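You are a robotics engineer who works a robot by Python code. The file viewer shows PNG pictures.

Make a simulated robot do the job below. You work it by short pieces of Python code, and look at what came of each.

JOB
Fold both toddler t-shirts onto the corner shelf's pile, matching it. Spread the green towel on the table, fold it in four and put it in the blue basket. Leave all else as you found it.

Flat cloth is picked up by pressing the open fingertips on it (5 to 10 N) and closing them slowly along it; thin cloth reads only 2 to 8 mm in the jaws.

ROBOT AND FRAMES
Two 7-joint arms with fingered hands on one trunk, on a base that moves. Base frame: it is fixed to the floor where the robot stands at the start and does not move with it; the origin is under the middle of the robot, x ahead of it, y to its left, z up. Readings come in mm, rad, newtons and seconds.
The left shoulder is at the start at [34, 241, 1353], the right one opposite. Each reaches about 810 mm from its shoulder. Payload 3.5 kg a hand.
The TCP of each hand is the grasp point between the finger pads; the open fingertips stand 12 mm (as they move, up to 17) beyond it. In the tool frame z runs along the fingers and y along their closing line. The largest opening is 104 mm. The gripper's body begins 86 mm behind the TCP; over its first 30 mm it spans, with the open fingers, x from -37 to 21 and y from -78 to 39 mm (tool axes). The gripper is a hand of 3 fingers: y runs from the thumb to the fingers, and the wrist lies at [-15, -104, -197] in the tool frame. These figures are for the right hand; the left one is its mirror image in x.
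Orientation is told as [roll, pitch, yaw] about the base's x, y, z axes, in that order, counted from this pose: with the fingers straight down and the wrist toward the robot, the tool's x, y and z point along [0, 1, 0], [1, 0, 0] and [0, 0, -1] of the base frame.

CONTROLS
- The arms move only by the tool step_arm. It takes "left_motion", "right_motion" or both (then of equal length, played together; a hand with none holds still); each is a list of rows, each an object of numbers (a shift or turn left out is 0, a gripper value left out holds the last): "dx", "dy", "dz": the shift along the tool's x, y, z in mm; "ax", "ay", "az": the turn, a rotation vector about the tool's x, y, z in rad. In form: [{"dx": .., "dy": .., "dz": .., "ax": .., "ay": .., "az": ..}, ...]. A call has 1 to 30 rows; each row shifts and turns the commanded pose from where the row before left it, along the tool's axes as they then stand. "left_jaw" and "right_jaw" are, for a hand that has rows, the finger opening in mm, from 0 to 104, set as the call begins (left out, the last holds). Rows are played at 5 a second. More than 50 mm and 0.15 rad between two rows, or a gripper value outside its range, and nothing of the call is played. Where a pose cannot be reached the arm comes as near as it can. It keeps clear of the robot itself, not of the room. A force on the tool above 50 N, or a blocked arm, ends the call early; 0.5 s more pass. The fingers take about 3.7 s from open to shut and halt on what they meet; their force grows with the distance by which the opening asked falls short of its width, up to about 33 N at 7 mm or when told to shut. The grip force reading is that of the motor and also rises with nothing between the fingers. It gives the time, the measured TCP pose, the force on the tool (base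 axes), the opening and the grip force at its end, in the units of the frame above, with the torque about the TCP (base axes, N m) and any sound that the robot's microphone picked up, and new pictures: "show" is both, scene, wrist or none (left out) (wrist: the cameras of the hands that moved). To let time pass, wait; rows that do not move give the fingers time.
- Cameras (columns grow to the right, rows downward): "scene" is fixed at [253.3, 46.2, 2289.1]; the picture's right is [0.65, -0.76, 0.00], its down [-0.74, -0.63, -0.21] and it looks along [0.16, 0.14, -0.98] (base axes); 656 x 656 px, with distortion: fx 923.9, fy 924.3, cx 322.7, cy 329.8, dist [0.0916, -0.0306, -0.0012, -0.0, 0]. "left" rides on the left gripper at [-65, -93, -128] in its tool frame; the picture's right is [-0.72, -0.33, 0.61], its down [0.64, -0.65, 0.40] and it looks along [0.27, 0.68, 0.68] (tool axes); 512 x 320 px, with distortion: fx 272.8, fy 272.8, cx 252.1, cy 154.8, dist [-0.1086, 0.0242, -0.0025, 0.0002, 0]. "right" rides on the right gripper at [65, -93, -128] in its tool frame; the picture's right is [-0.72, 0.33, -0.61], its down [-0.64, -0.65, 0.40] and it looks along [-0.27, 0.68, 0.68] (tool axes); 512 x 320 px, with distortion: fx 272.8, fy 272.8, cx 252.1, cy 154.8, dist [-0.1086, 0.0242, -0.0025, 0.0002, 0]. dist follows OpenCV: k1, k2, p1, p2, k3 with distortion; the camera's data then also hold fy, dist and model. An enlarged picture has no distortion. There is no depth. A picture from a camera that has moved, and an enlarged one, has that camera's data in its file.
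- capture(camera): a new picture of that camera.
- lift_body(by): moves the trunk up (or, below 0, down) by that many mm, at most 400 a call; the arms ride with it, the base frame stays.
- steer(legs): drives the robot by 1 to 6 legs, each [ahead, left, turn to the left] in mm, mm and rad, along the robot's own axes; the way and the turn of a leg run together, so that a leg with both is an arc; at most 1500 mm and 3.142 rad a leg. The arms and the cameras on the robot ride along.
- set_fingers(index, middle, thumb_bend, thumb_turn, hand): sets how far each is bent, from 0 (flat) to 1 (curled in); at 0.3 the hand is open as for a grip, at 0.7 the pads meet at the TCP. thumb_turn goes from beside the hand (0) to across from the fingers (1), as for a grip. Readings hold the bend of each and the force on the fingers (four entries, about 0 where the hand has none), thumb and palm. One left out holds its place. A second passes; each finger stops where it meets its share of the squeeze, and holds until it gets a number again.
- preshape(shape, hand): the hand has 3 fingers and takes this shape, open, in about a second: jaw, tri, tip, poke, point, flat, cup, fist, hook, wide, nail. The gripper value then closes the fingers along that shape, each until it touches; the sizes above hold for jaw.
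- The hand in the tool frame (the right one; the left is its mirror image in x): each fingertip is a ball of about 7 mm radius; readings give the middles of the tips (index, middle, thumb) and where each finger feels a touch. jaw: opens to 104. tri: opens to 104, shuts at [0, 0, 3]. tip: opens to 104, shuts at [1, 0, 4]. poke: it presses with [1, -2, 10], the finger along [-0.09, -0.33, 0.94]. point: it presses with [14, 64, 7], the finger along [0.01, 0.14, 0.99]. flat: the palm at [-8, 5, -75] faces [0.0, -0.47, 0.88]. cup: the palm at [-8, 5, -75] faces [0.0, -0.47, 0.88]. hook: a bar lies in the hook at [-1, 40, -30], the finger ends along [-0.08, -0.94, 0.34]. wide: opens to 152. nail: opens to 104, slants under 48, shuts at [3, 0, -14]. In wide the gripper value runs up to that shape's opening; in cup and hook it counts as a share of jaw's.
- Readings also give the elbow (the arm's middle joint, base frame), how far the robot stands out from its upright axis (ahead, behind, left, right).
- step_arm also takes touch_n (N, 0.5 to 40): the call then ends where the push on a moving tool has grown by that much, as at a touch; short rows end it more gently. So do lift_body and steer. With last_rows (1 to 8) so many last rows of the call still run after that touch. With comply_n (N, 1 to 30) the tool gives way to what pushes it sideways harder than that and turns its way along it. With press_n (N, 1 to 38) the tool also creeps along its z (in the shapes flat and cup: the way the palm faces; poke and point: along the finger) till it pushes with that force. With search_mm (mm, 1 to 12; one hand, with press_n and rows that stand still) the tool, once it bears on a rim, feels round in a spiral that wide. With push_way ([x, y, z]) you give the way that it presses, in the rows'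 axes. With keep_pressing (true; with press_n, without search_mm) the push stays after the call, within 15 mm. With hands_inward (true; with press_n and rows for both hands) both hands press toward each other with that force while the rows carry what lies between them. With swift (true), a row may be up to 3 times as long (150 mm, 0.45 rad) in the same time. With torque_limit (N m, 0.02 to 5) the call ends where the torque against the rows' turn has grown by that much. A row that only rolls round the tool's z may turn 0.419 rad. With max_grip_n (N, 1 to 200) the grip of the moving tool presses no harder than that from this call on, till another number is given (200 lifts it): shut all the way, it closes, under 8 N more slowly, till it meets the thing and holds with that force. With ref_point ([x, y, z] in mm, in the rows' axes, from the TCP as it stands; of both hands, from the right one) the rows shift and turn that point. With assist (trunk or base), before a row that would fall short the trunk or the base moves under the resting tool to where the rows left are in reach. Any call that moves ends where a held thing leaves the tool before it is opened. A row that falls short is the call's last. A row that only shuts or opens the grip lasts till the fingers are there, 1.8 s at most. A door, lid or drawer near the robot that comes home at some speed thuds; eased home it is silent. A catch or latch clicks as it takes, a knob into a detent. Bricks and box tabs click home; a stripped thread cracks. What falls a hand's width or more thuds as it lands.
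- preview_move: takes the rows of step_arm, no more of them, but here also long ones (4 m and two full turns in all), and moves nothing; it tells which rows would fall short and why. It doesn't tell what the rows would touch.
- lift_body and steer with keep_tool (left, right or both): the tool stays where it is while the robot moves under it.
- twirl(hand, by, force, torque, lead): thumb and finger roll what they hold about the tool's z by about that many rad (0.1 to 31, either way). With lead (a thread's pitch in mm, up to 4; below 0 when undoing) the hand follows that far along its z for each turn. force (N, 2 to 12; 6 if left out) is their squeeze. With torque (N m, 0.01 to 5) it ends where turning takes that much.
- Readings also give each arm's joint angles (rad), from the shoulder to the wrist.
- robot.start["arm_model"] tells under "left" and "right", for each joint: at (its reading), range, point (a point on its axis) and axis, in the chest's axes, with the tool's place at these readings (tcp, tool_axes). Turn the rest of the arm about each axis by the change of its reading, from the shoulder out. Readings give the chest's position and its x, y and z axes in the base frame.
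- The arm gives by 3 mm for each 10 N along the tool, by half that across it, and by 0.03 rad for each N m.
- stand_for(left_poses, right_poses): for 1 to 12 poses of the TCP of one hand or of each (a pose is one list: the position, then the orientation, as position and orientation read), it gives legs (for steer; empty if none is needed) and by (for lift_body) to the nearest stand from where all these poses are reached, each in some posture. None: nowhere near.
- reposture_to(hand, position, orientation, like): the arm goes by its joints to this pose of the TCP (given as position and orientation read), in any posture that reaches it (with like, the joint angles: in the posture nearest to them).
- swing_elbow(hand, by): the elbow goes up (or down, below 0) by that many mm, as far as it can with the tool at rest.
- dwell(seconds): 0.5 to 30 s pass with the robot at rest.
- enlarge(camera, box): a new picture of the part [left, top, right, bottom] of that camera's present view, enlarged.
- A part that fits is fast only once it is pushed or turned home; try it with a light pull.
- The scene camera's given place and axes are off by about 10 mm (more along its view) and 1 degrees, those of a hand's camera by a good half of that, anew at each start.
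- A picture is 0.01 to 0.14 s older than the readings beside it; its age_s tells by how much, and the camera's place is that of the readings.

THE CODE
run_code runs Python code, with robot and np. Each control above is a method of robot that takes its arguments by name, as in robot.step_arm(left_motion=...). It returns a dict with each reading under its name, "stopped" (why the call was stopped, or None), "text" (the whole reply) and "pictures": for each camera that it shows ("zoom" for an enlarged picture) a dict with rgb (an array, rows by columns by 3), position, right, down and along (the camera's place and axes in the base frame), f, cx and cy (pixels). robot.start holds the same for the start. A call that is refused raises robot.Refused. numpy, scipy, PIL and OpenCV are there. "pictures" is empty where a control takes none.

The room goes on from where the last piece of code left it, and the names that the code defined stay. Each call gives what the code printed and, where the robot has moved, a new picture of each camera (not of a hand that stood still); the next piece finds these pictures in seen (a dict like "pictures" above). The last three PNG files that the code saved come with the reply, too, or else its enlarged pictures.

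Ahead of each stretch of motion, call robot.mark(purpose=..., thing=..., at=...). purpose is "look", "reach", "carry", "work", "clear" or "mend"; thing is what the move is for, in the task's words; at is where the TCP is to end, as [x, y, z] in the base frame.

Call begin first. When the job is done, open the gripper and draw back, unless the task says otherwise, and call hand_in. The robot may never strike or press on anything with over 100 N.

Request:
begin()

```text
The code runs in /workdir/runs/start0.
clock: 0.0
left_position: [391.7, 379.5, 1293.5]
left_orientation: [0.0, 0.002, 0.002]
left_ft_force: [0.0, 0.0, 0.0]
left_moment: [0.0, 0.0, 0.0]
left_finger_gap: 103.6
left_grip_force: 0.1
left_shape: jaw
left_bend: [0.3, 0.3, 0.3, 0.97]
left_finger forces: [0.0, 0.1, 0.0, 0.0, 0.0, 0.0]
left_fingertips: [[-6.6, 58.7, 3.0], [10.9, 59.0, 3.6], [0.4, -58.6, 1.9]]
left_joint angles: [0.834, 1.25, -0.115, 2.152, 1.325, -1.778, 0.599]
left_elbow: [124.0, 526.0, 1305.0]
right_position: [404.6, -65.0, 1354.6]
right_orientation: [0.002, 0.003, -0.003]
right_ft_force: [0.0, 0.0, 0.0]
right_moment: [0.0, 0.0, 0.0]
right_finger_gap: 103.6
right_grip_force: 0.2
right_shape: jaw
right_bend: [0.3, 0.3, 0.3, 0.97]
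right_finger forces: [0.1, 0.1, 0.1, 0.0, 0.0, 0.0]
right_fingertips: [[6.4, 57.8, 2.8], [-11.1, 59.0, 4.1], [0.2, -58.7, 2.1]]
right_joint angles: [2.281, 0.482, -1.604, 1.969, -1.555, 1.543, -1.653]
right_elbow: [255.0, -355.0, 1527.0]
trunk travel left (down, up): [-448.0, 306.0]
robot x, y, heading: [-1.3, -0.8, 0.004]
stands out: [480.0, 240.0, 600.0, 410.0]
chest position: [14.3, -0.0, 1354.2]
chest axes: [[0.9992, 0.0, -0.0396], [0.0, 1.0, 0.0], [0.0396, 0.0, 0.9992]]
at 0 s; pictures: scene, right, left
```

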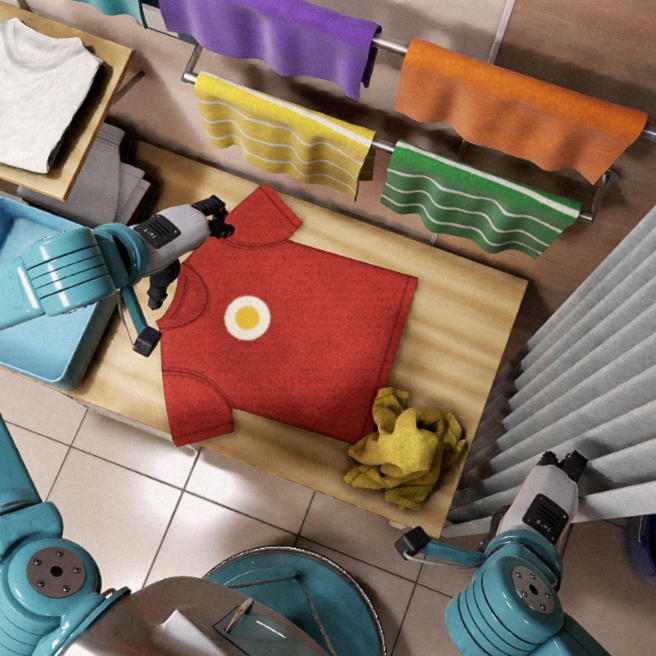

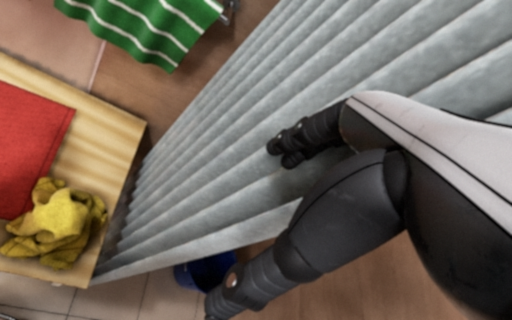

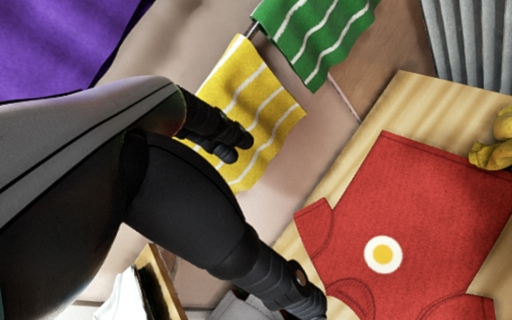

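```python
import numpy as np, cv2, json
from PIL import Image
s=robot.start
print(s.keys())
for k,v in s['pictures'].items():
    print(k,{a:(b if a!='rgb' else b.shape) for a,b in v.items()})
print(s['arm_model'])
r=robot.enlarge(camera='scene',box=[0,0,220,220]); Image.fromarray(r['pictures']['zoom']['rgb']).save('a.png')
print({a:(b if a!='rgb' else b.shape) for a,b in r['pictures']['zoom'].items()})
r=robot.enlarge(camera='scene',box=[130,160,480,510]); Image.fromarray(r['pictures']['zoom']['rgb']).save('b.png')
r=robot.enlarge(camera='scene',box=[320,360,490,530]); Image.fromarray(r['pictures']['zoom']['rgb']).save('c.png')
```

```text
dict_keys(['stopped', 'text', 'clock', 'left_position', 'left_orientation', 'left_ft_force', 'left_moment', 'left_finger_gap', 'left_grip_force', 'left_shape', 'left_bend', 'left_finger forces', 'left_fingertips', 'left_joint angles', 'left_elbow', 'right_position', 'right_orientation', 'right_ft_force', 'right_moment', 'right_finger_gap', 'right_grip_force', 'right_shape', 'right_bend', 'right_finger forces', 'right_fingertips', 'right_joint angles', 'right_elbow', 'trunk travel left (down, up)', 'robot x, y, heading', 'stands out', 'chest position', 'chest axes', 'pictures', 'arm_model'])
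scene {'position': array([ 253.3,   46.2, 2289.1]), 'right': array([ 0.6481, -0.7616,  0.    ]), 'down': array([-0.7447, -0.6337, -0.2093]), 'along': array([ 0.1594,  0.1356, -0.9779]), 'f': 923.9, 'cx': 322.7, 'cy': 329.8, 'fy': 924.3, 'dist': array([ 0.0916, -0.0306, -0.0012, -0.    ,  0.    ]), 'model': 'radial', 'age_s': 0.08, 'rgb': (656, 656, 3)}
right {'position': array([3.119e+02, 6.000e-01, 1.483e+03]), 'right': array([ 0.3266, -0.7208,  0.6113]), 'down': array([-0.6561, -0.6385, -0.4024]), 'along': array([ 0.6803, -0.2697, -0.6815]), 'f': 272.8, 'cx': 252.1, 'cy': 154.8, 'fy': 272.8, 'dist': array([-0.1086,  0.0242, -0.0025,  0.0002,  0.    ]), 'model': 'radial', 'age_s': 0.024, 'rgb': (320, 512, 3)}
left {'position': array([ 299.8,  315.3, 1421.8]), 'right': array([-0.3265, -0.7199, -0.6125]), 'down': array([-0.654 ,  0.6399, -0.4035]), 'along': array([ 0.6824,  0.2688, -0.6798]), 'f': 272.8, 'cx': 252.1, 'cy': 154.8, 'fy': 272.8, 'dist': array([-0.1086,  0.0242, -0.0025,  0.0002,  0.    ]), 'model': 'radial', 'age_s': 0.039, 'rgb': (320, 512, 3)}
{'left': {'at': [0.83479, 1.25, -0.11432, 2.15164, 1.3254, -1.77867, 0.599], 'range': [[-1.15192, 2.96706], [-0.40143, 2.56563], [-2.56563, 2.56563], [0.03491, 2.51327], [-2.86234, 2.86234], [-2.00713, 2.00713], [-3.00197, 3.00197]], 'point': [[20.0, 173.5, 0.0], [20.0, 240.5, 0.0], [41.1, 326.4, -19.2], [112.0, 525.7, -44.8], [173.6, 498.8, 20.4], [267.5, 394.6, 147.4], [302.3, 394.6, 104.8]], 'axis': [[0.0, -1.0, 0.0], [0.6713, 0.0, 0.7412], [-0.2337, -0.949, 0.2117], [0.6222, -0.3133, -0.7175], [-0.4964, 0.5509, -0.6709], [-0.4361, -0.8265, -0.356], [-0.632, -0.0003, 0.775]], 'slides': [False, False, False, False, False, False, False], 'tcp': [379.5, 379.5, -45.7], 'tool_axes': [[-0.001, 1.0, -0.0004], [0.9993, 0.0011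, 0.0383], [0.0383, -0.0004, -0.9993]]}, 'right': {'at': [2.28132, 0.48223, -1.60448, 1.96943, -1.55544, 1.5427, -1.65213], 'range': [[-1.15192, 2.96706], [-0.40143, 2.56563], [-2.56563, 2.56563], [0.03491, 2.51327], [-2.86234, 2.86234], [-2.00713, 2.00713], [-3.00197, 3.00197]], 'point': [[20.0, -173.5, 0.0], [20.0, -240.5, 0.0], [80.8, -282.5, 52.3], [233.3, -355.0, 182.2], [262.6, -268.6, 203.4], [278.4, -80.1, 209.2], [313.1, -80.1, 166.5]], 'axis': [[0.0, -1.0, 0.0], [0.6522, 0.0, -0.758], [0.6716, -0.4638, 0.5778], [-0.64, 0.0298, 0.7678], [0.0834, 0.996, 0.0308], [-0.7735, 0.0842, -0.6281], [0.6304, -0.0005, -0.7763]], 'slides': [False, False, False, False, False, False, False], 'tcp': [390.0, -65.0, 15.9], 'tool_axes': [[0.0027, 1.0, 0.0015], [0.9993, -0.0027, 0.0362], [0.0362, 0.0014, -0.9993]]}}
{'position': array([ 253.3,   46.2, 2289.1]), 'right': array([ 0.6481, -0.7616,  0.    ]), 'down': array([-0.7447, -0.6337, -0.2093]), 'along': array([ 0.1594,  0.1356, -0.9779]), 'f': 2787.2, 'cx': 961.8, 'cy': 982.1, 'age_s': 0.08, 'rgb': (656, 656, 3)}
at 0 s; pictures: a.png, b.png, c.png
```

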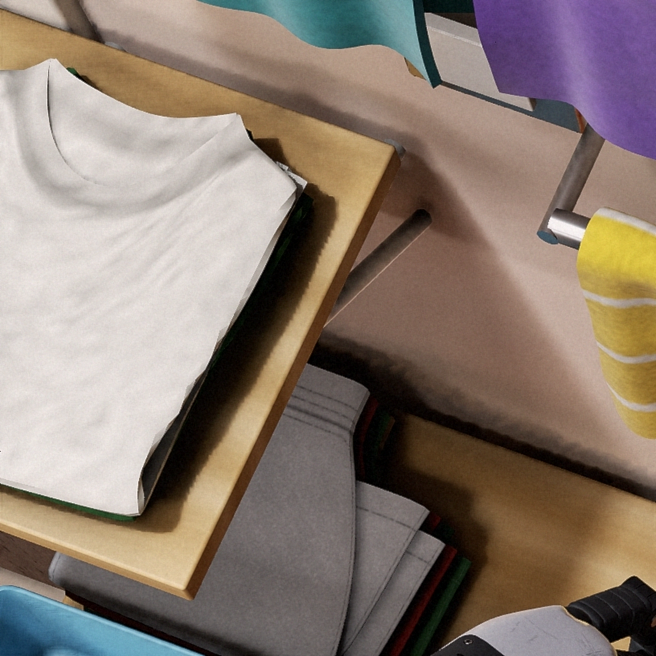

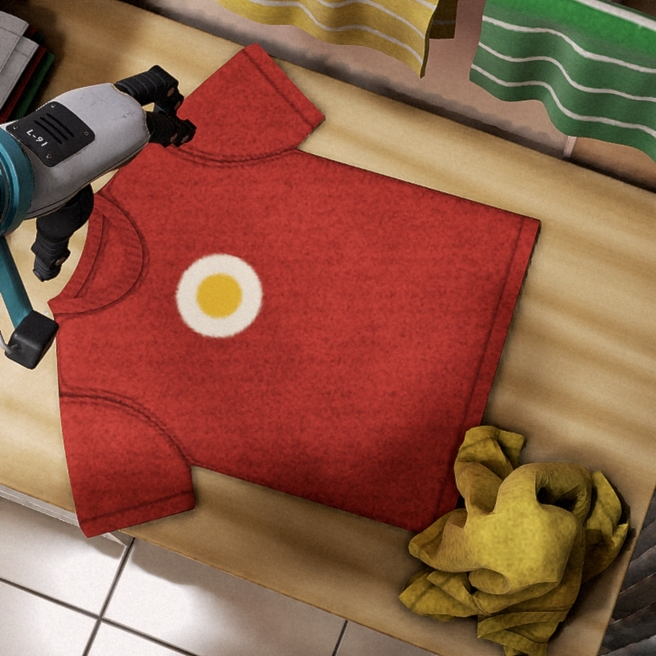

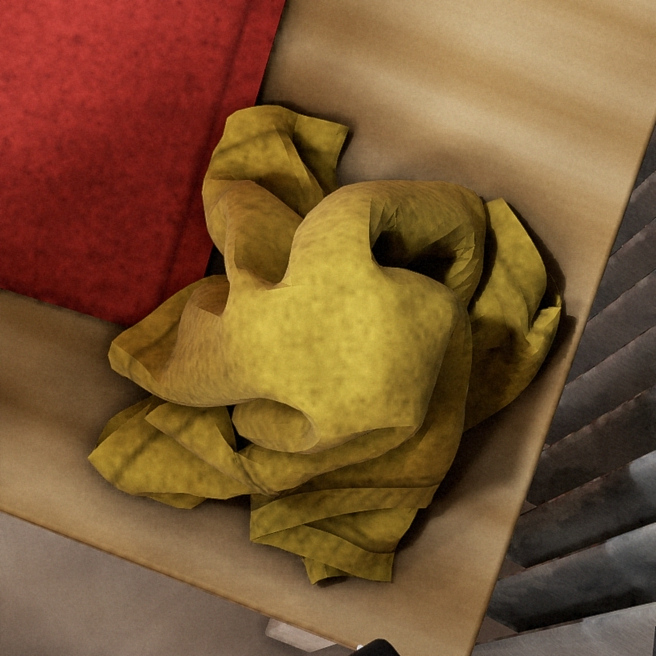

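```python
def ray(p,u,v):
    if 'dist' in p and p['dist'] is not None:
        K=np.array([[p['f'],0,p['cx']],[0,p.get('fy',p['f']),p['cy']],[0,0,1]])
        x,y=cv2.undistortPointsIter(np.array([[[u,v]]],float),K,np.array(p['dist'],float),None,None,(3,50,1e-9))[0,0]
    else:
        x=(u-p['cx'])/p['f']; y=(v-p['cy'])/p['f']
    d=np.array(p['right'])*x+np.array(p['down'])*y+np.array(p['along'])
    return np.array(p['position'],float),d/np.linalg.norm(d)
def onz(p,u,v,z):
    o,d=ray(p,u,v); return o+d*(z-o[2])/d[2]
def tri(*obs):
    A=np.zeros((3,3));b=np.zeros(3);R=[]
    for p,u,v in obs:
        o,d=ray(p,u,v);M=np.eye(3)-np.outer(d,d);A+=M;b+=M@o;R.append((o,M))
    X=np.linalg.solve(A,b)
    return X.round(1),[round(float(np.linalg.norm(M@(X-o))),1) for o,M in R]
def proj(p,X):
    X=np.atleast_2d(np.array(X,float))-np.array(p['position'])
    z=X@np.array(p['along']);x=X@np.array(p['right'])/z;y=X@np.array(p['down'])/z
    if 'dist' in p and p['dist'] is not None:
        k1,k2,p1,p2,k3=p['dist'];r2=x*x+y*y;k=1+k1*r2+k2*r2**2+k3*r2**3
        x,y=x*k+2*p1*x*y+p2*(r2+2*x*x),y*k+p1*(r2+2*y*y)+2*p2*x*y
    return np.stack([p['f']*x+p['cx'],p.get('fy',p['f'])*y+p['cy']],1)
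np.set_printoptions(suppress=True,precision=3,linewidth=160)
S0=s['pictures']['scene'];L0=s['pictures']['left'];R0=s['pictures']['right']
def up(p,name,k=3,box=None):
    im=p['rgb']
    if box: im=im[box[1]:box[3],box[0]:box[2]]
    Image.fromarray(cv2.resize(im,None,fx=k,fy=k,interpolation=cv2.INTER_CUBIC)).save(name)
up(S0,'a.png',2);up(L0,'b.png',3);up(R0,'c.png',3)
```

```text
at 0 s; pictures: a.png, b.png, c.png
```

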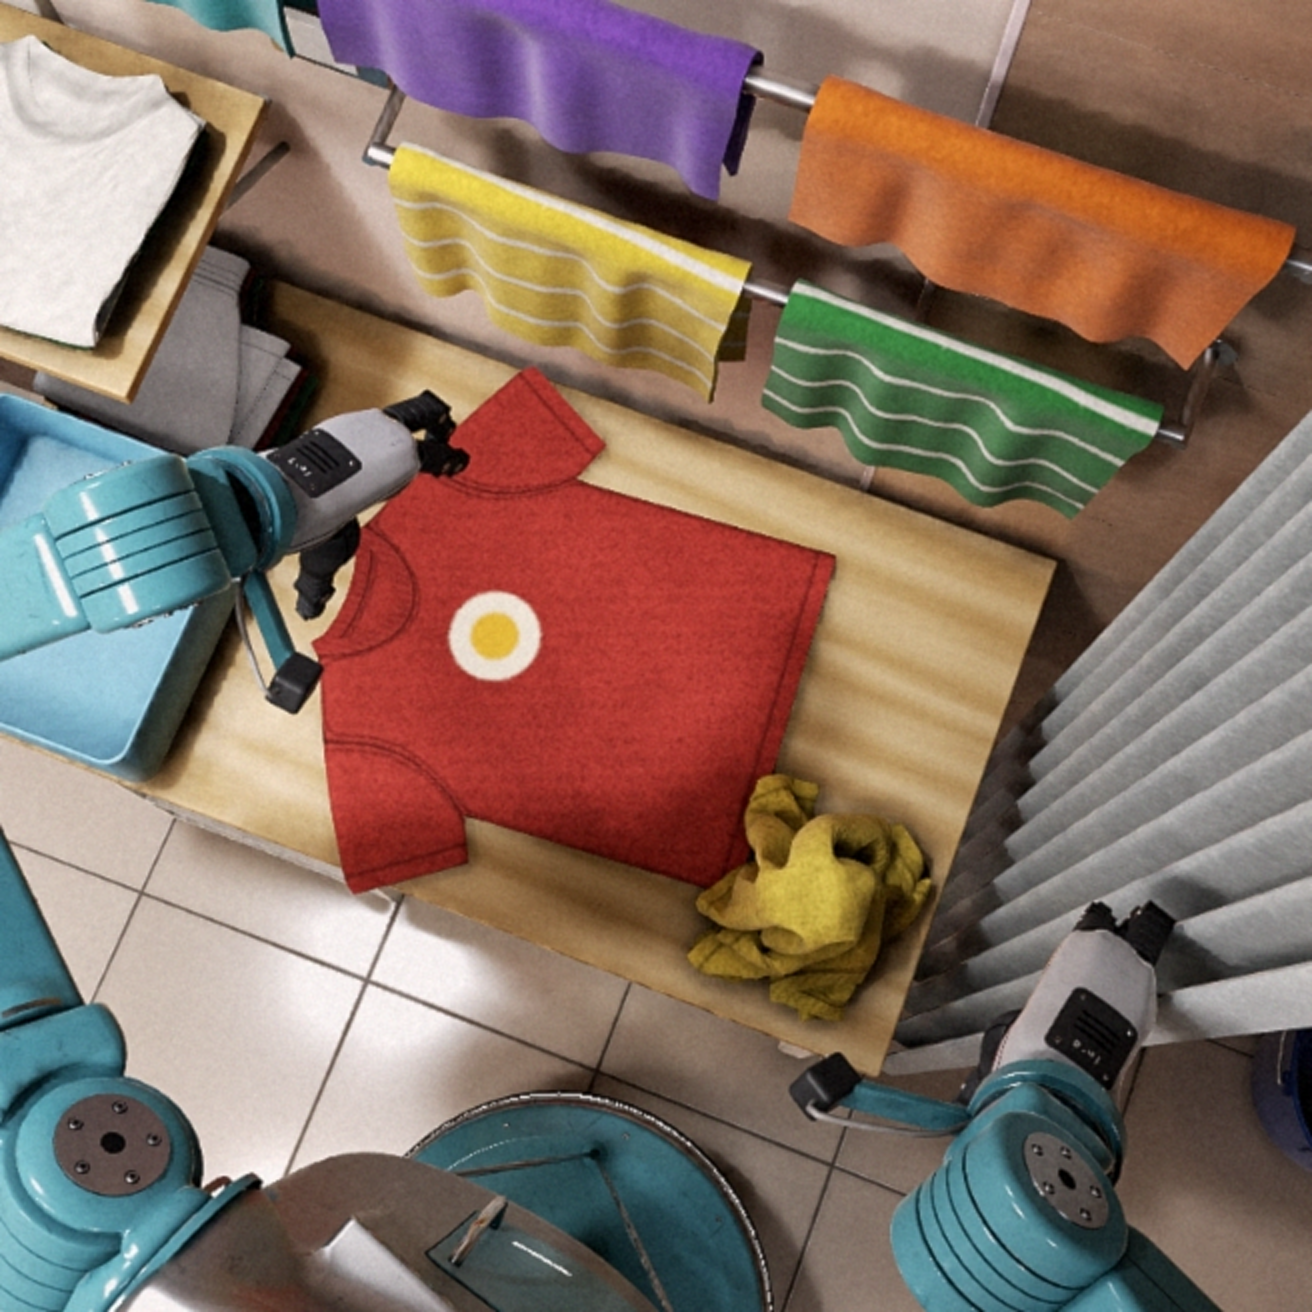

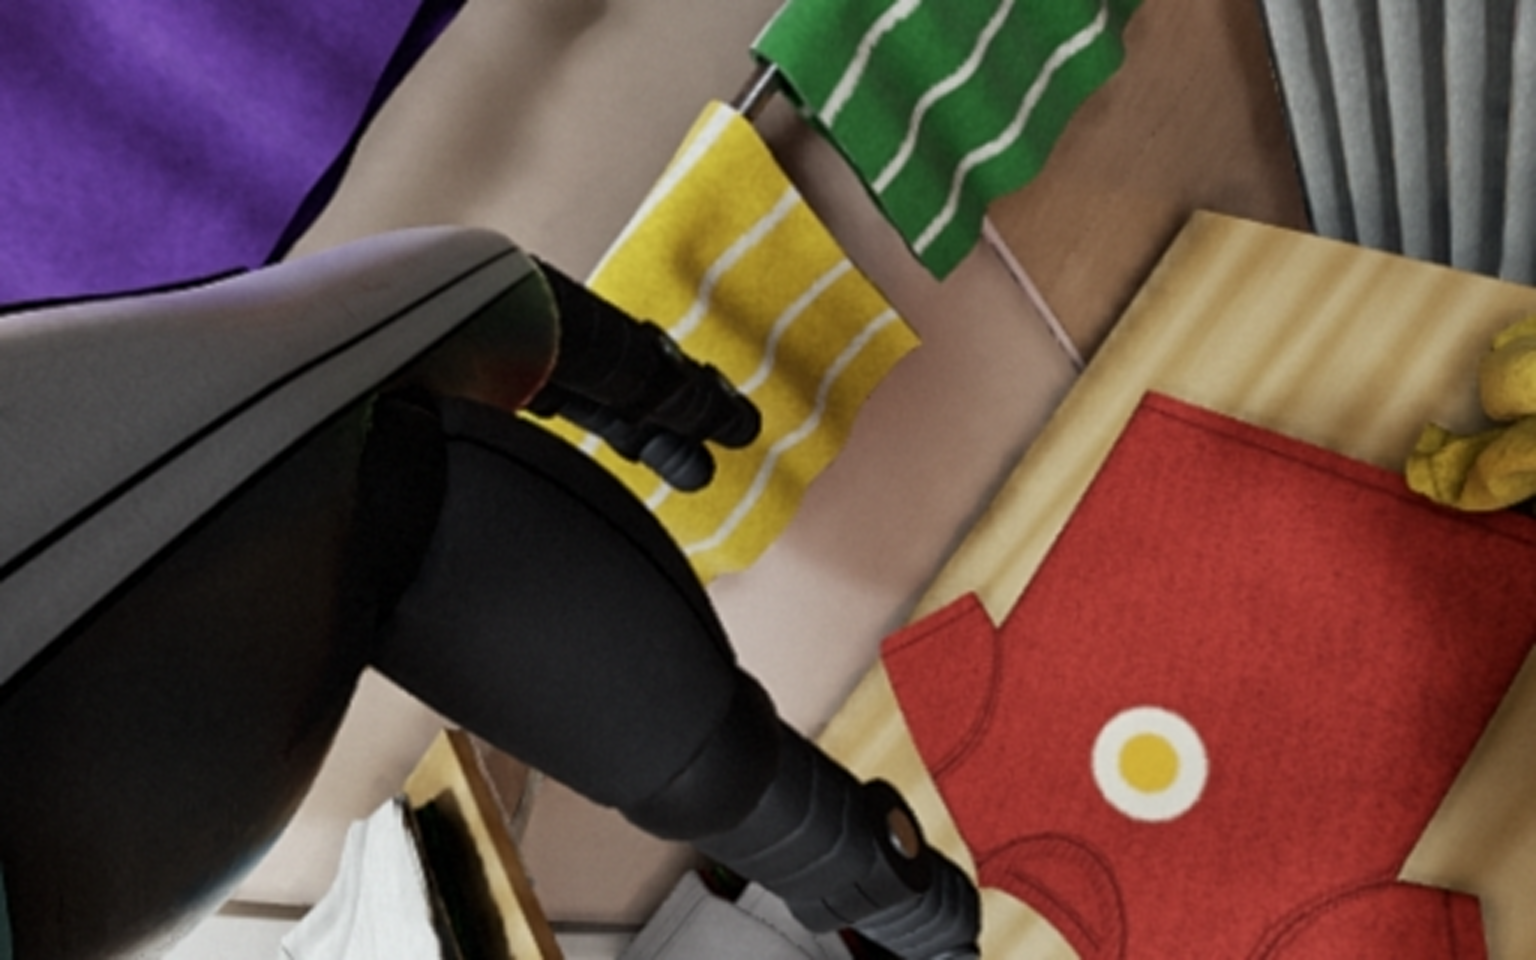

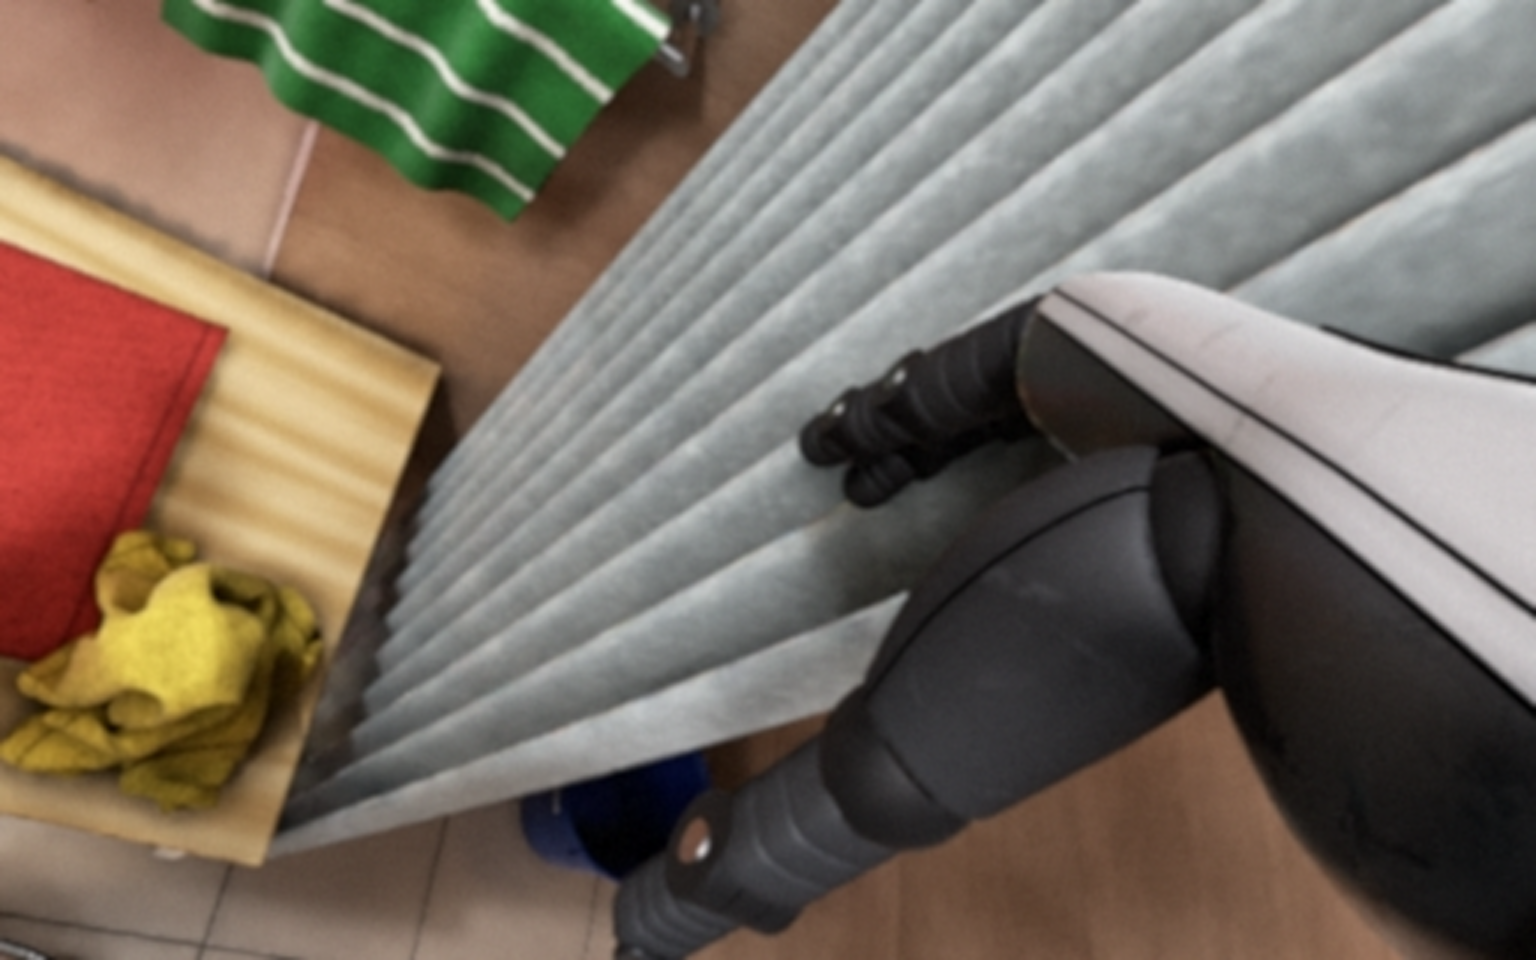

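```python
def S(u,v): return (S0,(u+.5)/2-.5,(v+.5)/2-.5)
def Lf(u,v): return (L0,(u+.5)/3-.5,(v+.5)/3-.5)
def Rt(u,v): return (R0,(u+.5)/3-.5,(v+.5)/3-.5)
pts={
'table far right':[S(1056,563),Lf(1198,210),Rt(440,368)],
'table near right':[S(880,1075),Rt(262,865)],
'hem far':[S(836,555),Lf(1148,390),Rt(229,328)],
'logo':[S(494,636),Lf(1149,763)],
'far sleeve top':[S(533,366),Lf(881,642)],
'far sleeve low':[S(606,445),Lf(975,591)],
'far armpit':[S(581,480),Lf(998,628)],
'near armpit':[S(467,817),Lf(1398,879)],
'green bl':[S(762,404),Lf(941,282)],
'green br':[S(1072,518),Rt(513,222)],
'green tr':[S(1163,408),Rt(668,20)],
'green tl':[S(797,281),Lf(752,50)],
'yellow br':[S(711,402),Lf(921,343)],
'yellow tr':[S(750,263),Lf(717,100)],
'shelf far corner':[S(266,99),Lf(447,729)],
'rail end':[S(1183,437),Rt(683,70)],
}
for k,o in pts.items(): print(k,tri(*o))
print('L-R only',tri(*pts['hem far'][1:]),tri(*pts['table far right'][1:]))
```

```text
table far right (array([789.7,  65.4, 804.7]), [21.8, 13.3, 11.0])
table near right (array([ 347.3,  -59.6, 1066.2]), [16.4, 16.4])
hem far (array([672.2, 208.1, 819.5]), [22.2, 15.3, 10.6])
logo (array([446.4, 387.8, 756.6]), [19.9, 19.9])
far sleeve top (array([605.9, 483.9, 884.1]), [17.0, 17.0])
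far sleeve low (array([608.8, 407.6, 843.2]), [19.0, 19.0])
far armpit (array([574.8, 407.5, 836.7]), [21.2, 21.2])
near armpit (array([317.5, 319.8, 535.6]), [5.0, 5.0])
green bl (array([ 644.4,  283.7, 1082.1]), [14.9, 14.9])
green br (array([ 695.5,   64. , 1118.3]), [6.7, 6.7])
green tr (array([ 723.4,   63. , 1270.6]), [6.4, 6.4])
green tl (array([ 659.8,  283. , 1253.8]), [12.1, 12.1])
yellow br (array([ 623.4,  313.4, 1077.7]), [15.7, 15.7])
yellow tr (array([ 648.9,  310.1, 1255.2]), [10.6, 10.6])
shelf far corner (array([ 554.1,  633.5, 1178.2]), [5.7, 5.7])
rail end (array([ 724.2,   42.8, 1255.6]), [5.5, 5.5])
L-R only (array([691.2, 220.2, 797.7]), [3.8, 3.8]) (array([807.9,  72.8, 789.6]), [3.4, 3.4])
at 0 s; pictures: none, as the robot has not moved
```

```python
from scipy.spatial.transform import Rotation as Ro
R00=np.array([[0,1,0],[1,0,0],[0,0,-1.]]).T
def Rof(o): return Ro.from_euler('xyz',o).as_matrix()@R00
def oof(R): return Ro.from_matrix(R@R00.T).as_euler('xyz')
def tips(r,h): return np.array(r[h+'_position'])+np.array(r[h+'_fingertips'])@Rof(r[h+'_orientation']).T
for h in ('left','right'):
    print(h,tips(s,h),proj(S0,tips(s,h)), proj(s['pictures'][h],tips(s,h)), proj(S0,s['pictures'][h]['position']))
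def zoom(cam,box,name,marks=None):
    z=robot.enlarge(camera=cam,box=box)['pictures']['zoom']
    im=z['rgb'].copy()
    if marks is not None:
        for q in proj(z,marks): cv2.circle(im,(int(round(q[0])),int(round(q[1]))),4,(0,255,0),1)
    Image.fromarray(im).save(name); return z
Z1=zoom('scene',[110,185,280,365],'a.png',np.vstack([tips(s,'left'),L0['position']]))
Z2=zoom('scene',[390,420,600,630],'b.png',np.vstack([tips(s,'right'),R0['position']]))
Z3=zoom('scene',[0,130,270,400],'c.png')
```

```text
left [[ 450.407  373.017 1290.383]
 [ 450.671  390.518 1289.782]
 [ 333.096  379.783 1291.717]] [[215.987 202.123]
 [204.671 192.598]
 [141.069 274.019]] [[238.662 143.584]
 [223.25  158.288]
 [297.874 301.694]] [[140.994 305.182]]
right [[ 462.41   -58.768 1351.639]
 [ 463.554  -76.269 1350.301]
 [ 345.895  -64.62  1352.677]] [[536.619 436.008]
 [550.994 446.653]
 [469.296 530.057]] [[267.378 144.325]
 [282.374 158.577]
 [208.381 300.23 ]] [[407.891 510.237]]
at 0 s; pictures: a.png, b.png, c.png
```

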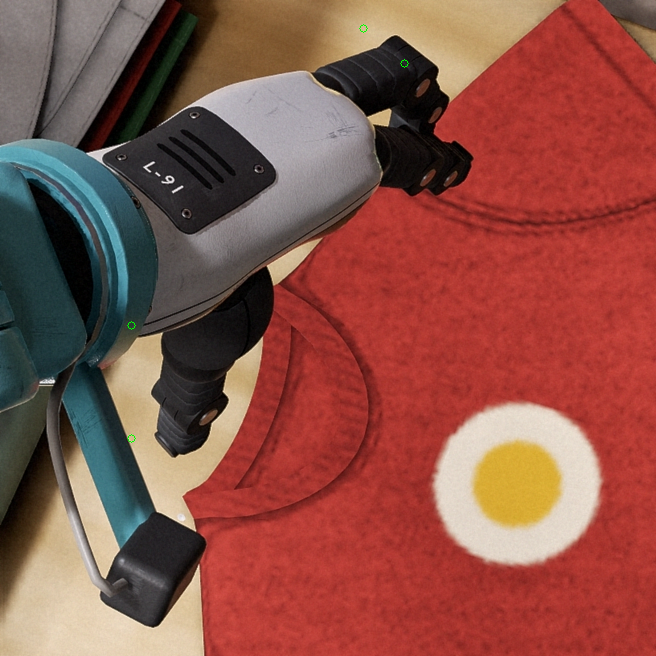

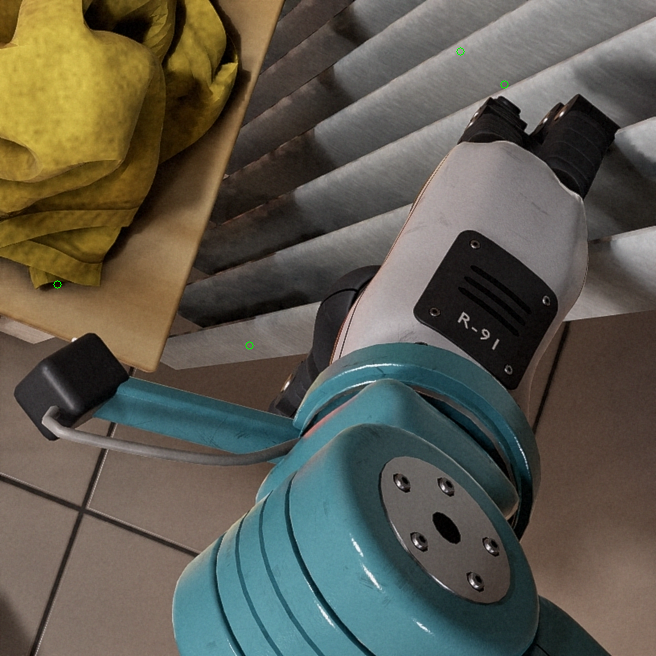

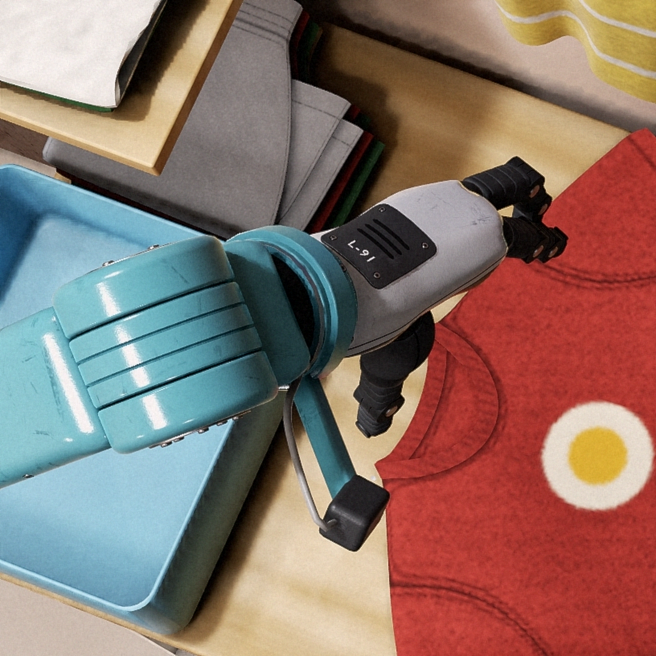

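```python
from scipy.optimize import least_squares
CAL={'scene':np.zeros(6),'left':np.zeros(6),'right':np.zeros(6)}
def corr(p,c):
    M=np.stack([p['right'],p['down'],p['along']],1).astype(float)
    U,_,Vt=np.linalg.svd(M);M=U@Vt
    M2=M@Ro.from_rotvec(c[3:]).as_matrix()
    q=dict(p);q['position']=np.array(p['position'])+M@c[:3];q['right'],q['down'],q['along']=M2.T
    return q
def C(p,name): return corr(p,CAL[name])
nm={id(S0):'scene',id(L0):'left',id(R0):'right'}
OBS=[]  # (key or known point, camname, pic,u,v,sigma)
for k,o in pts.items():
    for p,u,v in o: OBS.append((k,nm[id(p)],p,u,v,1.0 if p is S0 else 0.8))
ONT=['table far right','table near right','hem far','logo','far sleeve top','far sleeve low','far armpit','near armpit']
tl,tr=tips(s,'left'),tips(s,'right')
KN=[(tl[2],'scene',Z1,176,437,10),(tl[0],'scene',Z1,452,168,12),(tl[1],'scene',Z1,422,125,15),(L0['position'],'scene',Z1,165,555,20),(R0['position'],'scene',Z2,78,372,20),
 (tl[0],'left',L0,245,140,2),(tl[1],'left',L0,229.5,154.5,2),(tr[0],'right',R0,275,146.5,2),(tr[1],'right',R0,289,160.5,2)]
TZ=None
def BA(verbose=True):
    keys=sorted({o[0] for o in OBS})
    X0=[tri(*[(C(o[2],o[1]),o[3],o[4]) for o in OBS if o[0]==k])[0] for k in keys]
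    x0=np.concatenate([CAL['scene'],CAL['left'],CAL['right'],[800.],np.ravel(X0)])
    def res(x):
        c={'scene':x[:6],'left':x[6:12],'right':x[12:18]};X=dict(zip(keys,x[19:].reshape(-1,3)));r=[]
        r+=list(x[:6]/np.array([10,10,15,.0175,.0175,.0175]))
        for i in (6,12): r+=list(x[i:i+6]/np.array([5,5,7,.01,.01,.01]))
        for k,n,p,u,v,sg in OBS: r+=list((proj(corr(p,c[n]),X[k])[0]-[u,v])/sg)
        for P,n,p,u,v,sg in KN: r+=list((proj(corr(p,c[n]),P)[0]-[u,v])/sg)
        for k in keys:
            if k in ONT: r.append((X[k][2]-x[18])/2)
        if TZ is not None: r.append((x[18]-TZ)/1)
        return np.array(r)
    o=least_squares(res,x0,x_scale='jac',loss='soft_l1');x=o.x
    CAL['scene'],CAL['left'],CAL['right']=x[:6],x[6:12],x[12:18]
    X=dict(zip(keys,x[19:].reshape(-1,3)))
    if verbose:
        print(CAL,'table',x[18],'cost',o.cost,len(o.fun))
        for k in keys: print(k,X[k].round(0))
    return X,x[18]
X,tz=BA()
```

```text
{'scene': array([  2.455,  -6.253, -10.861,   0.022,  -0.014,   0.011]), 'left': array([-5.599,  2.533,  4.796,  0.   ,  0.002, -0.008]), 'right': array([-4.133, -0.585, -0.715,  0.005, -0.007, -0.002])} table 805.9253745589206 cost 9.916408276299915 112
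far armpit [599. 437. 806.]
far sleeve low [637. 439. 806.]
far sleeve top [652. 533. 806.]
green bl [ 661.  303. 1078.]
green br [ 731.   86. 1077.]
green tl [ 679.  301. 1251.]
green tr [ 752.   82. 1251.]
hem far [686. 227. 806.]
logo [449. 402. 806.]
near armpit [320. 321. 806.]
rail end [ 753.   61. 1235.]
shelf far corner [ 594.  696. 1136.]
table far right [797.  82. 805.]
table near right [375. -64. 806.]
yellow br [ 642.  334. 1069.]
yellow tr [ 669.  329. 1251.]
at 0 s; pictures: none, as the robot has not moved
```

```python
TH=0.333; O=np.array([375.,-64.,0]); 
RT=Ro.from_euler('z',TH).as_matrix()
def B(a,b=None,z=None):
    if b is None: a,b,z=a
    return O+RT@np.array([a,b,z],float)
def T(X): return (np.array(X,float)-O)@RT
ZT=806.
def ortho(p,z=None,ar=(-100,550),br=(-100,1100),k=1.2,name=None,step=50,grid=True,marks=None):
    z=ZT if z is None else z
    H=int((ar[1]-ar[0])*k);W=int((br[1]-br[0])*k)
    aa=ar[1]-(np.arange(H))/k;bb=br[1]-(np.arange(W))/k
    A,Bb=np.meshgrid(aa,bb,indexing='ij')
    P=np.stack([A,Bb,np.full_like(A,z)],-1).reshape(-1,3)@RT.T+O
    uv=proj(p,P);Xc=P-p['position'];zz=Xc@p['along']
    bad=(zz<10)|(np.hypot(Xc@p['right'],Xc@p['down'])>1.5*zz);uv[bad]=-10
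    uv=uv.reshape(H,W,2).astype(np.float32)
    im=cv2.remap(p['rgb'],uv[...,0],uv[...,1],cv2.INTER_CUBIC)
    if grid:
        ov=im.copy()
        for a in range(int(np.ceil(ar[0]/step)*step),int(ar[1]),step):
            y=int(round((ar[1]-a)*k));cv2.line(ov,(0,y),(W,y),(255,255,255),1)
        for b in range(int(np.ceil(br[0]/step)*step),int(br[1]),step):
            x=int(round((br[1]-b)*k));cv2.line(ov,(x,0),(x,H),(255,255,255),1)
        im=cv2.addWeighted(im,.72,ov,.28,0)
        for a in range(int(np.ceil(ar[0]/step)*step),int(ar[1]),step):
            y=int(round((ar[1]-a)*k));cv2.putText(im,str(a),(2,y-2),0,.42,(0,255,255),1)
        for b in range(int(np.ceil(br[0]/step)*step),int(br[1]),step):
            x=int(round((br[1]-b)*k));cv2.putText(im,str(b),(x+2,12),0,.42,(0,255,255),1)
    if marks is not None:
        for m in marks: cv2.circle(im,(int((br[1]-m[1])*k),int((ar[1]-m[0])*k)),4,(0,255,0),1)
    if name: Image.fromarray(im).save(name)
    return im
SC=C(S0,'scene')
ortho(SC,ar=(-500,650),br=(-300,1200),k=1,name='a.png')
for k in X: print(k,T(X[k]).round(0))
print('robot',T([0,0,0]),'L',T(s['left_position']),'R',T(s['right_position']),'cam',T(SC['position']))
ortho(SC,z=1170,ar=(100,500),br=(600,1000),k=2,name='b.png')
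up(L0,'c.png',8,[60,230,220,320])
```

```text
far armpit [375. 400. 806.]
far sleeve low [412. 389. 806.]
far sleeve top [457. 474. 806.]
green bl [ 390.  253. 1078.]
green br [ 386.   26. 1077.]
green tl [ 406.  245. 1251.]
green tr [ 404.   14. 1251.]
hem far [389. 173. 806.]
logo [222. 416. 806.]
near armpit [ 73. 382. 806.]
rail end [ 398.   -6. 1235.]
shelf far corner [ 456.  647. 1136.]
table far right [447.   0. 805.]
table near right [  0.   0. 806.]
yellow br [ 382.  289. 1069.]
yellow tr [ 407.  275. 1251.]
robot [-333.479  183.064    0.   ] L [ 160.754  413.678 1293.5  ] R [  27.647  -10.621 1354.6  ] cam [ -74.522  143.037 2301.029]
at 0 s; pictures: a.png, b.png, c.png
```

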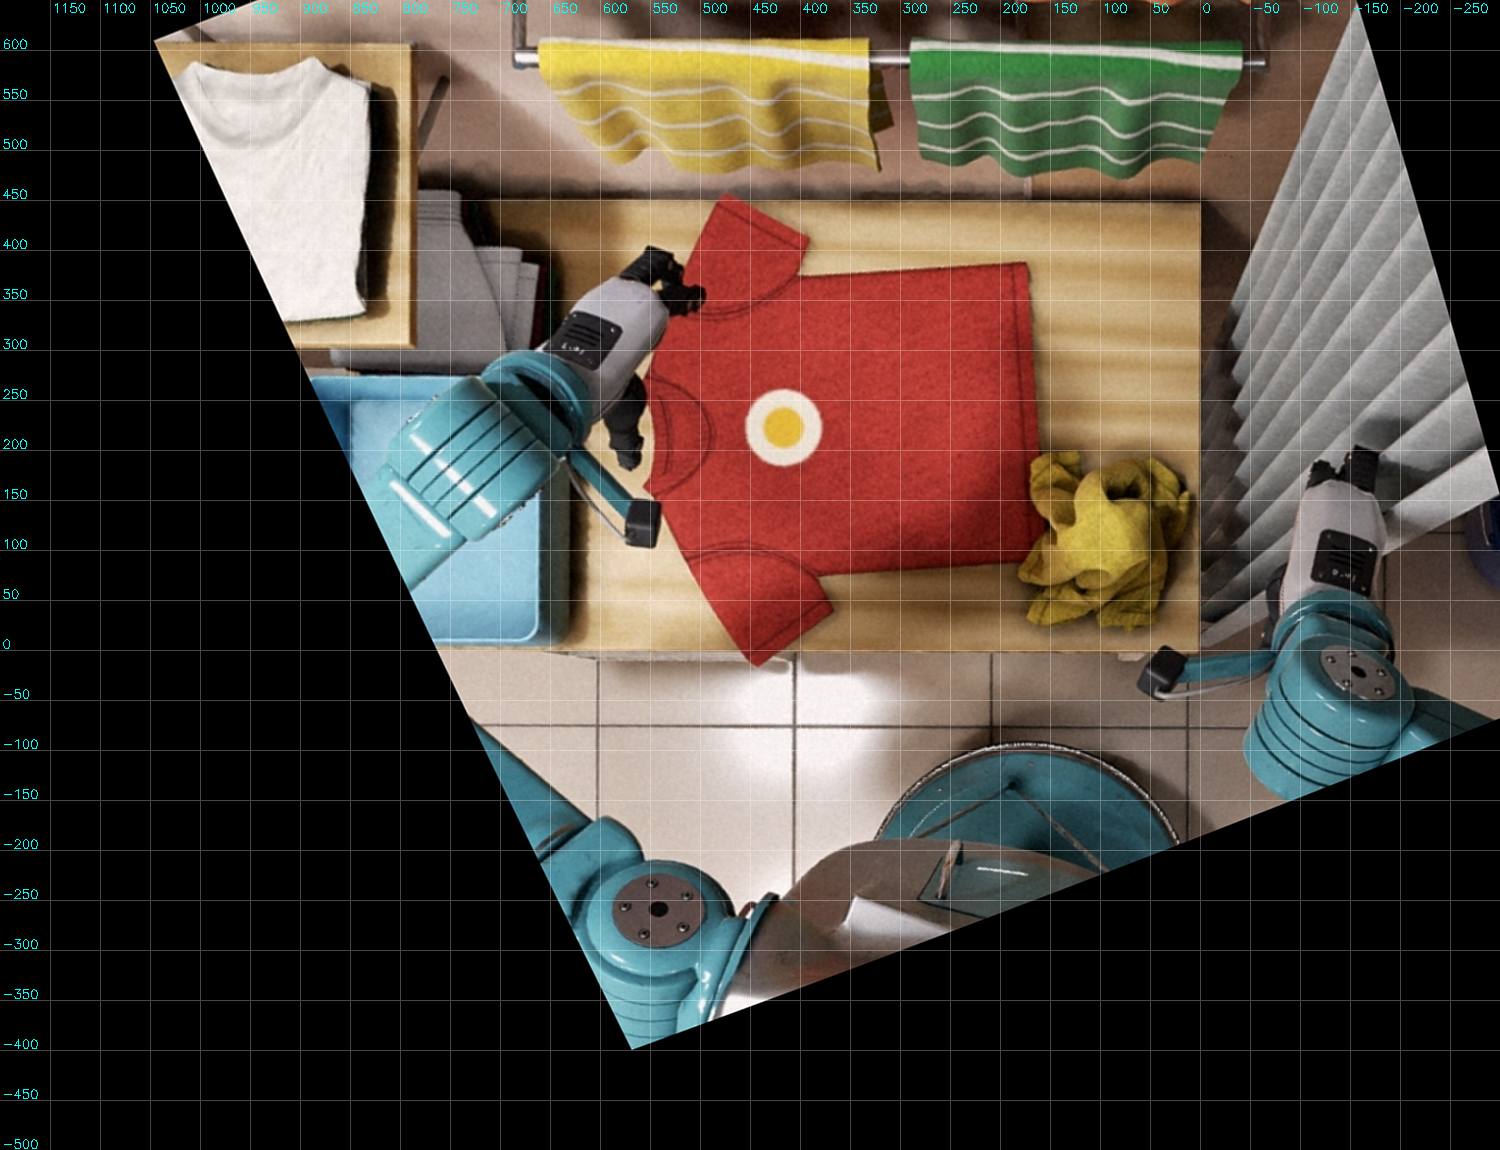

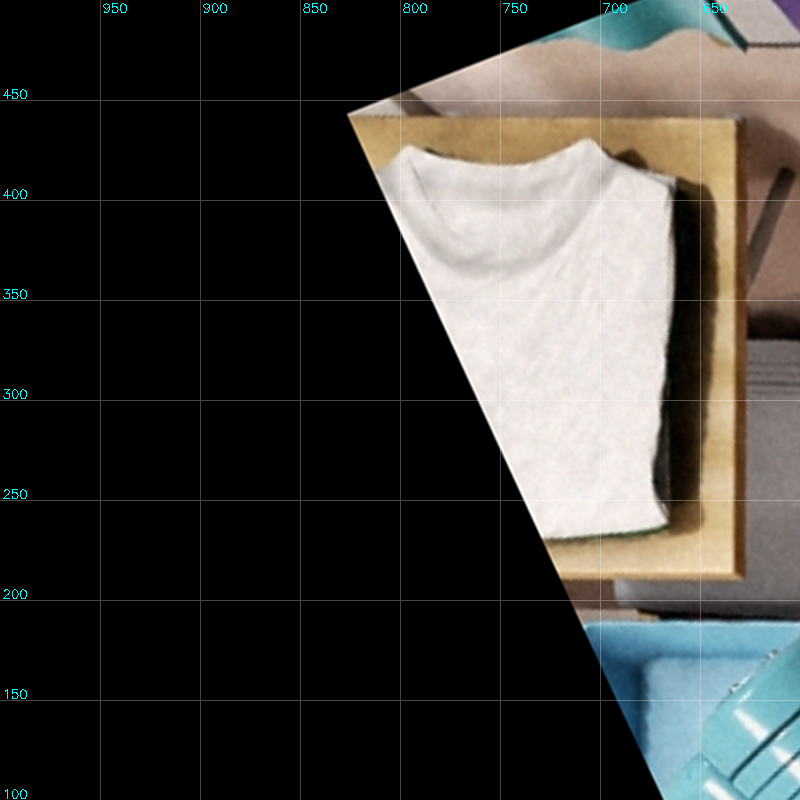

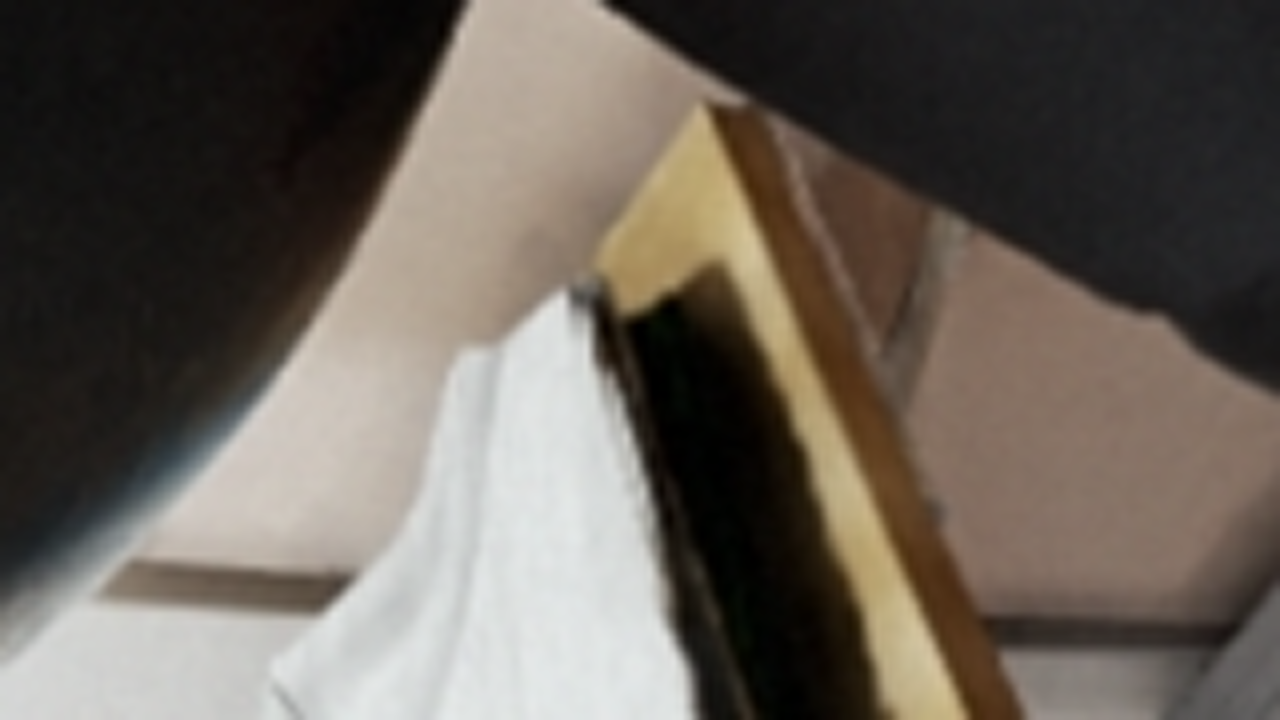

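```python
LC=C(L0,'left');RC=C(R0,'right')
for n,a,b in [('neckR',(79.5,37.7),(60+465/8-.5,230+348/8-.5)),('neckL',(17.2,19.3),(60+272/8-.5,230+668/8-.5)),('shR',(99.5,61),(60+567/8-.5,230+287/8-.5)),('shelf',(133,49),(60+705/8-.5,230+103/8-.5))]:
    P,e=tri((SC,*a),(LC,*b));print(n,T(P).round(0),e)
ZP=zoom('scene',[0,0,130,130],'a.png')
ZP2=zoom('scene',[0,85,130,215],'b.png')
ZL=zoom('left',[70,230,200,320],'c.png')
```

```text
neckR [ 429.  704. 1173.] [0.5, 0.5]
neckL [ 423.  793. 1172.] [1.4, 1.4]
shR [ 406.  664. 1176.] [1.0, 1.0]
shelf [ 455.  646. 1138.] [1.2, 1.2]
at 0 s; pictures: a.png, b.png, c.png
```

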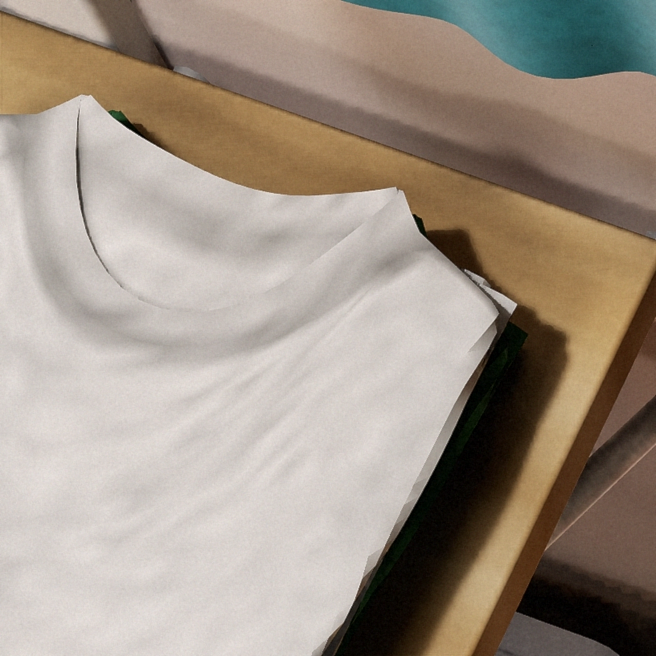

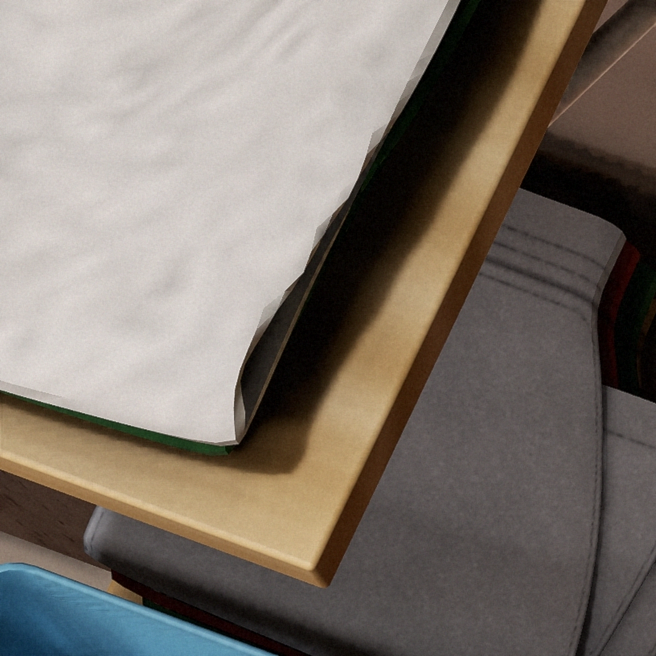

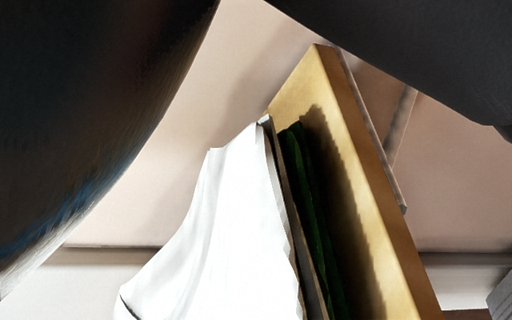

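```python
def ona(p,u,v,a):
    o,d=ray(p,u,v);o=T(o);d=d@RT;return (o+d*(a-o[0])/d[0]).round(0)
def onb(p,u,v,b):
    o,d=ray(p,u,v);o=T(o);d=d@RT;return (o+d*(b-o[1])/d[1]).round(0)
print('corner strip',ona(LC,80,303,458),ona(LC,195,310,458))
for n,u,v,a in [('upper rail',390,46,398),('orange bl',395,108,385),('orange br',593,184,385),('purple br',358,99,385),('purple bl',166,31,385),('teal br',146,28,385),('teal b',100,8,385),('teal b',75,2,385),('rail L end',186,77,398),('yel bl',208,147,385)]:
    print(n,ona(SC,u,v,a))
print('purple in L',ona(LC,90,87,385),ona(LC,0,101,385),ona(LC,150,3,385))
for u,v in [(444,536),(458,490),(520,355),(510,385)]: print('curtain bottom',[T(onz(SC,u,v,z)).round(0) for z in (100,400,600,800)])
print('curtain far edge S', ona(SC,655,210,440),ona(SC,525,345,440),' R',ona(RC,278,0,440),ona(RC,145,157,440),' L',ona(LC,420,0,440),ona(LC,437,75,440))
zoom('scene',[140,240,240,340],'a.png');zoom('scene',[150,365,250,465],'b.png');zoom('scene',[340,380,470,515],'c.png')
```

```text
corner strip [ 458.  810. 1185.] [458. 812. 898.]
upper rail [ 398.  266. 1467.]
orange bl [ 385.  250. 1372.]
orange br [ 385.   21. 1350.]
purple br [ 385.  292. 1363.]
purple bl [ 385.  521. 1366.]
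teal br [ 385.  547. 1357.]
teal b [ 385.  601. 1365.]
teal b [ 385.  633. 1358.]
rail L end [ 398.  524. 1239.]
yel bl [ 385.  515. 1067.]
purple in L [ 385.  438. 1366.] [ 385.  494. 1426.] [ 385.  329. 1364.]
curtain bottom [array([ 41., -76., 100.]), array([ 26., -46., 400.]), array([ 15., -26., 600.]), array([  5.,  -6., 800.])]
curtain bottom [array([152., -72., 100.]), array([121., -43., 400.]), array([100., -23., 600.]), array([ 80.,  -4., 800.])]
curtain bottom [array([ 509., -107.,  100.]), array([430., -73., 400.]), array([377., -50., 600.]), array([324., -28., 800.])]
curtain bottom [array([ 431., -108.,  100.]), array([362., -74., 400.]), array([316., -51., 600.]), array([270., -28., 800.])]
curtain far edge S [ 440.  -75. 1222.] [440. -71. 449.]  R [ 440.  -59. 1305.] [440. -60. 625.]  L [ 440. -130.  911.] [ 440. -129.  616.]
at 0 s; pictures: a.png, b.png, c.png
```

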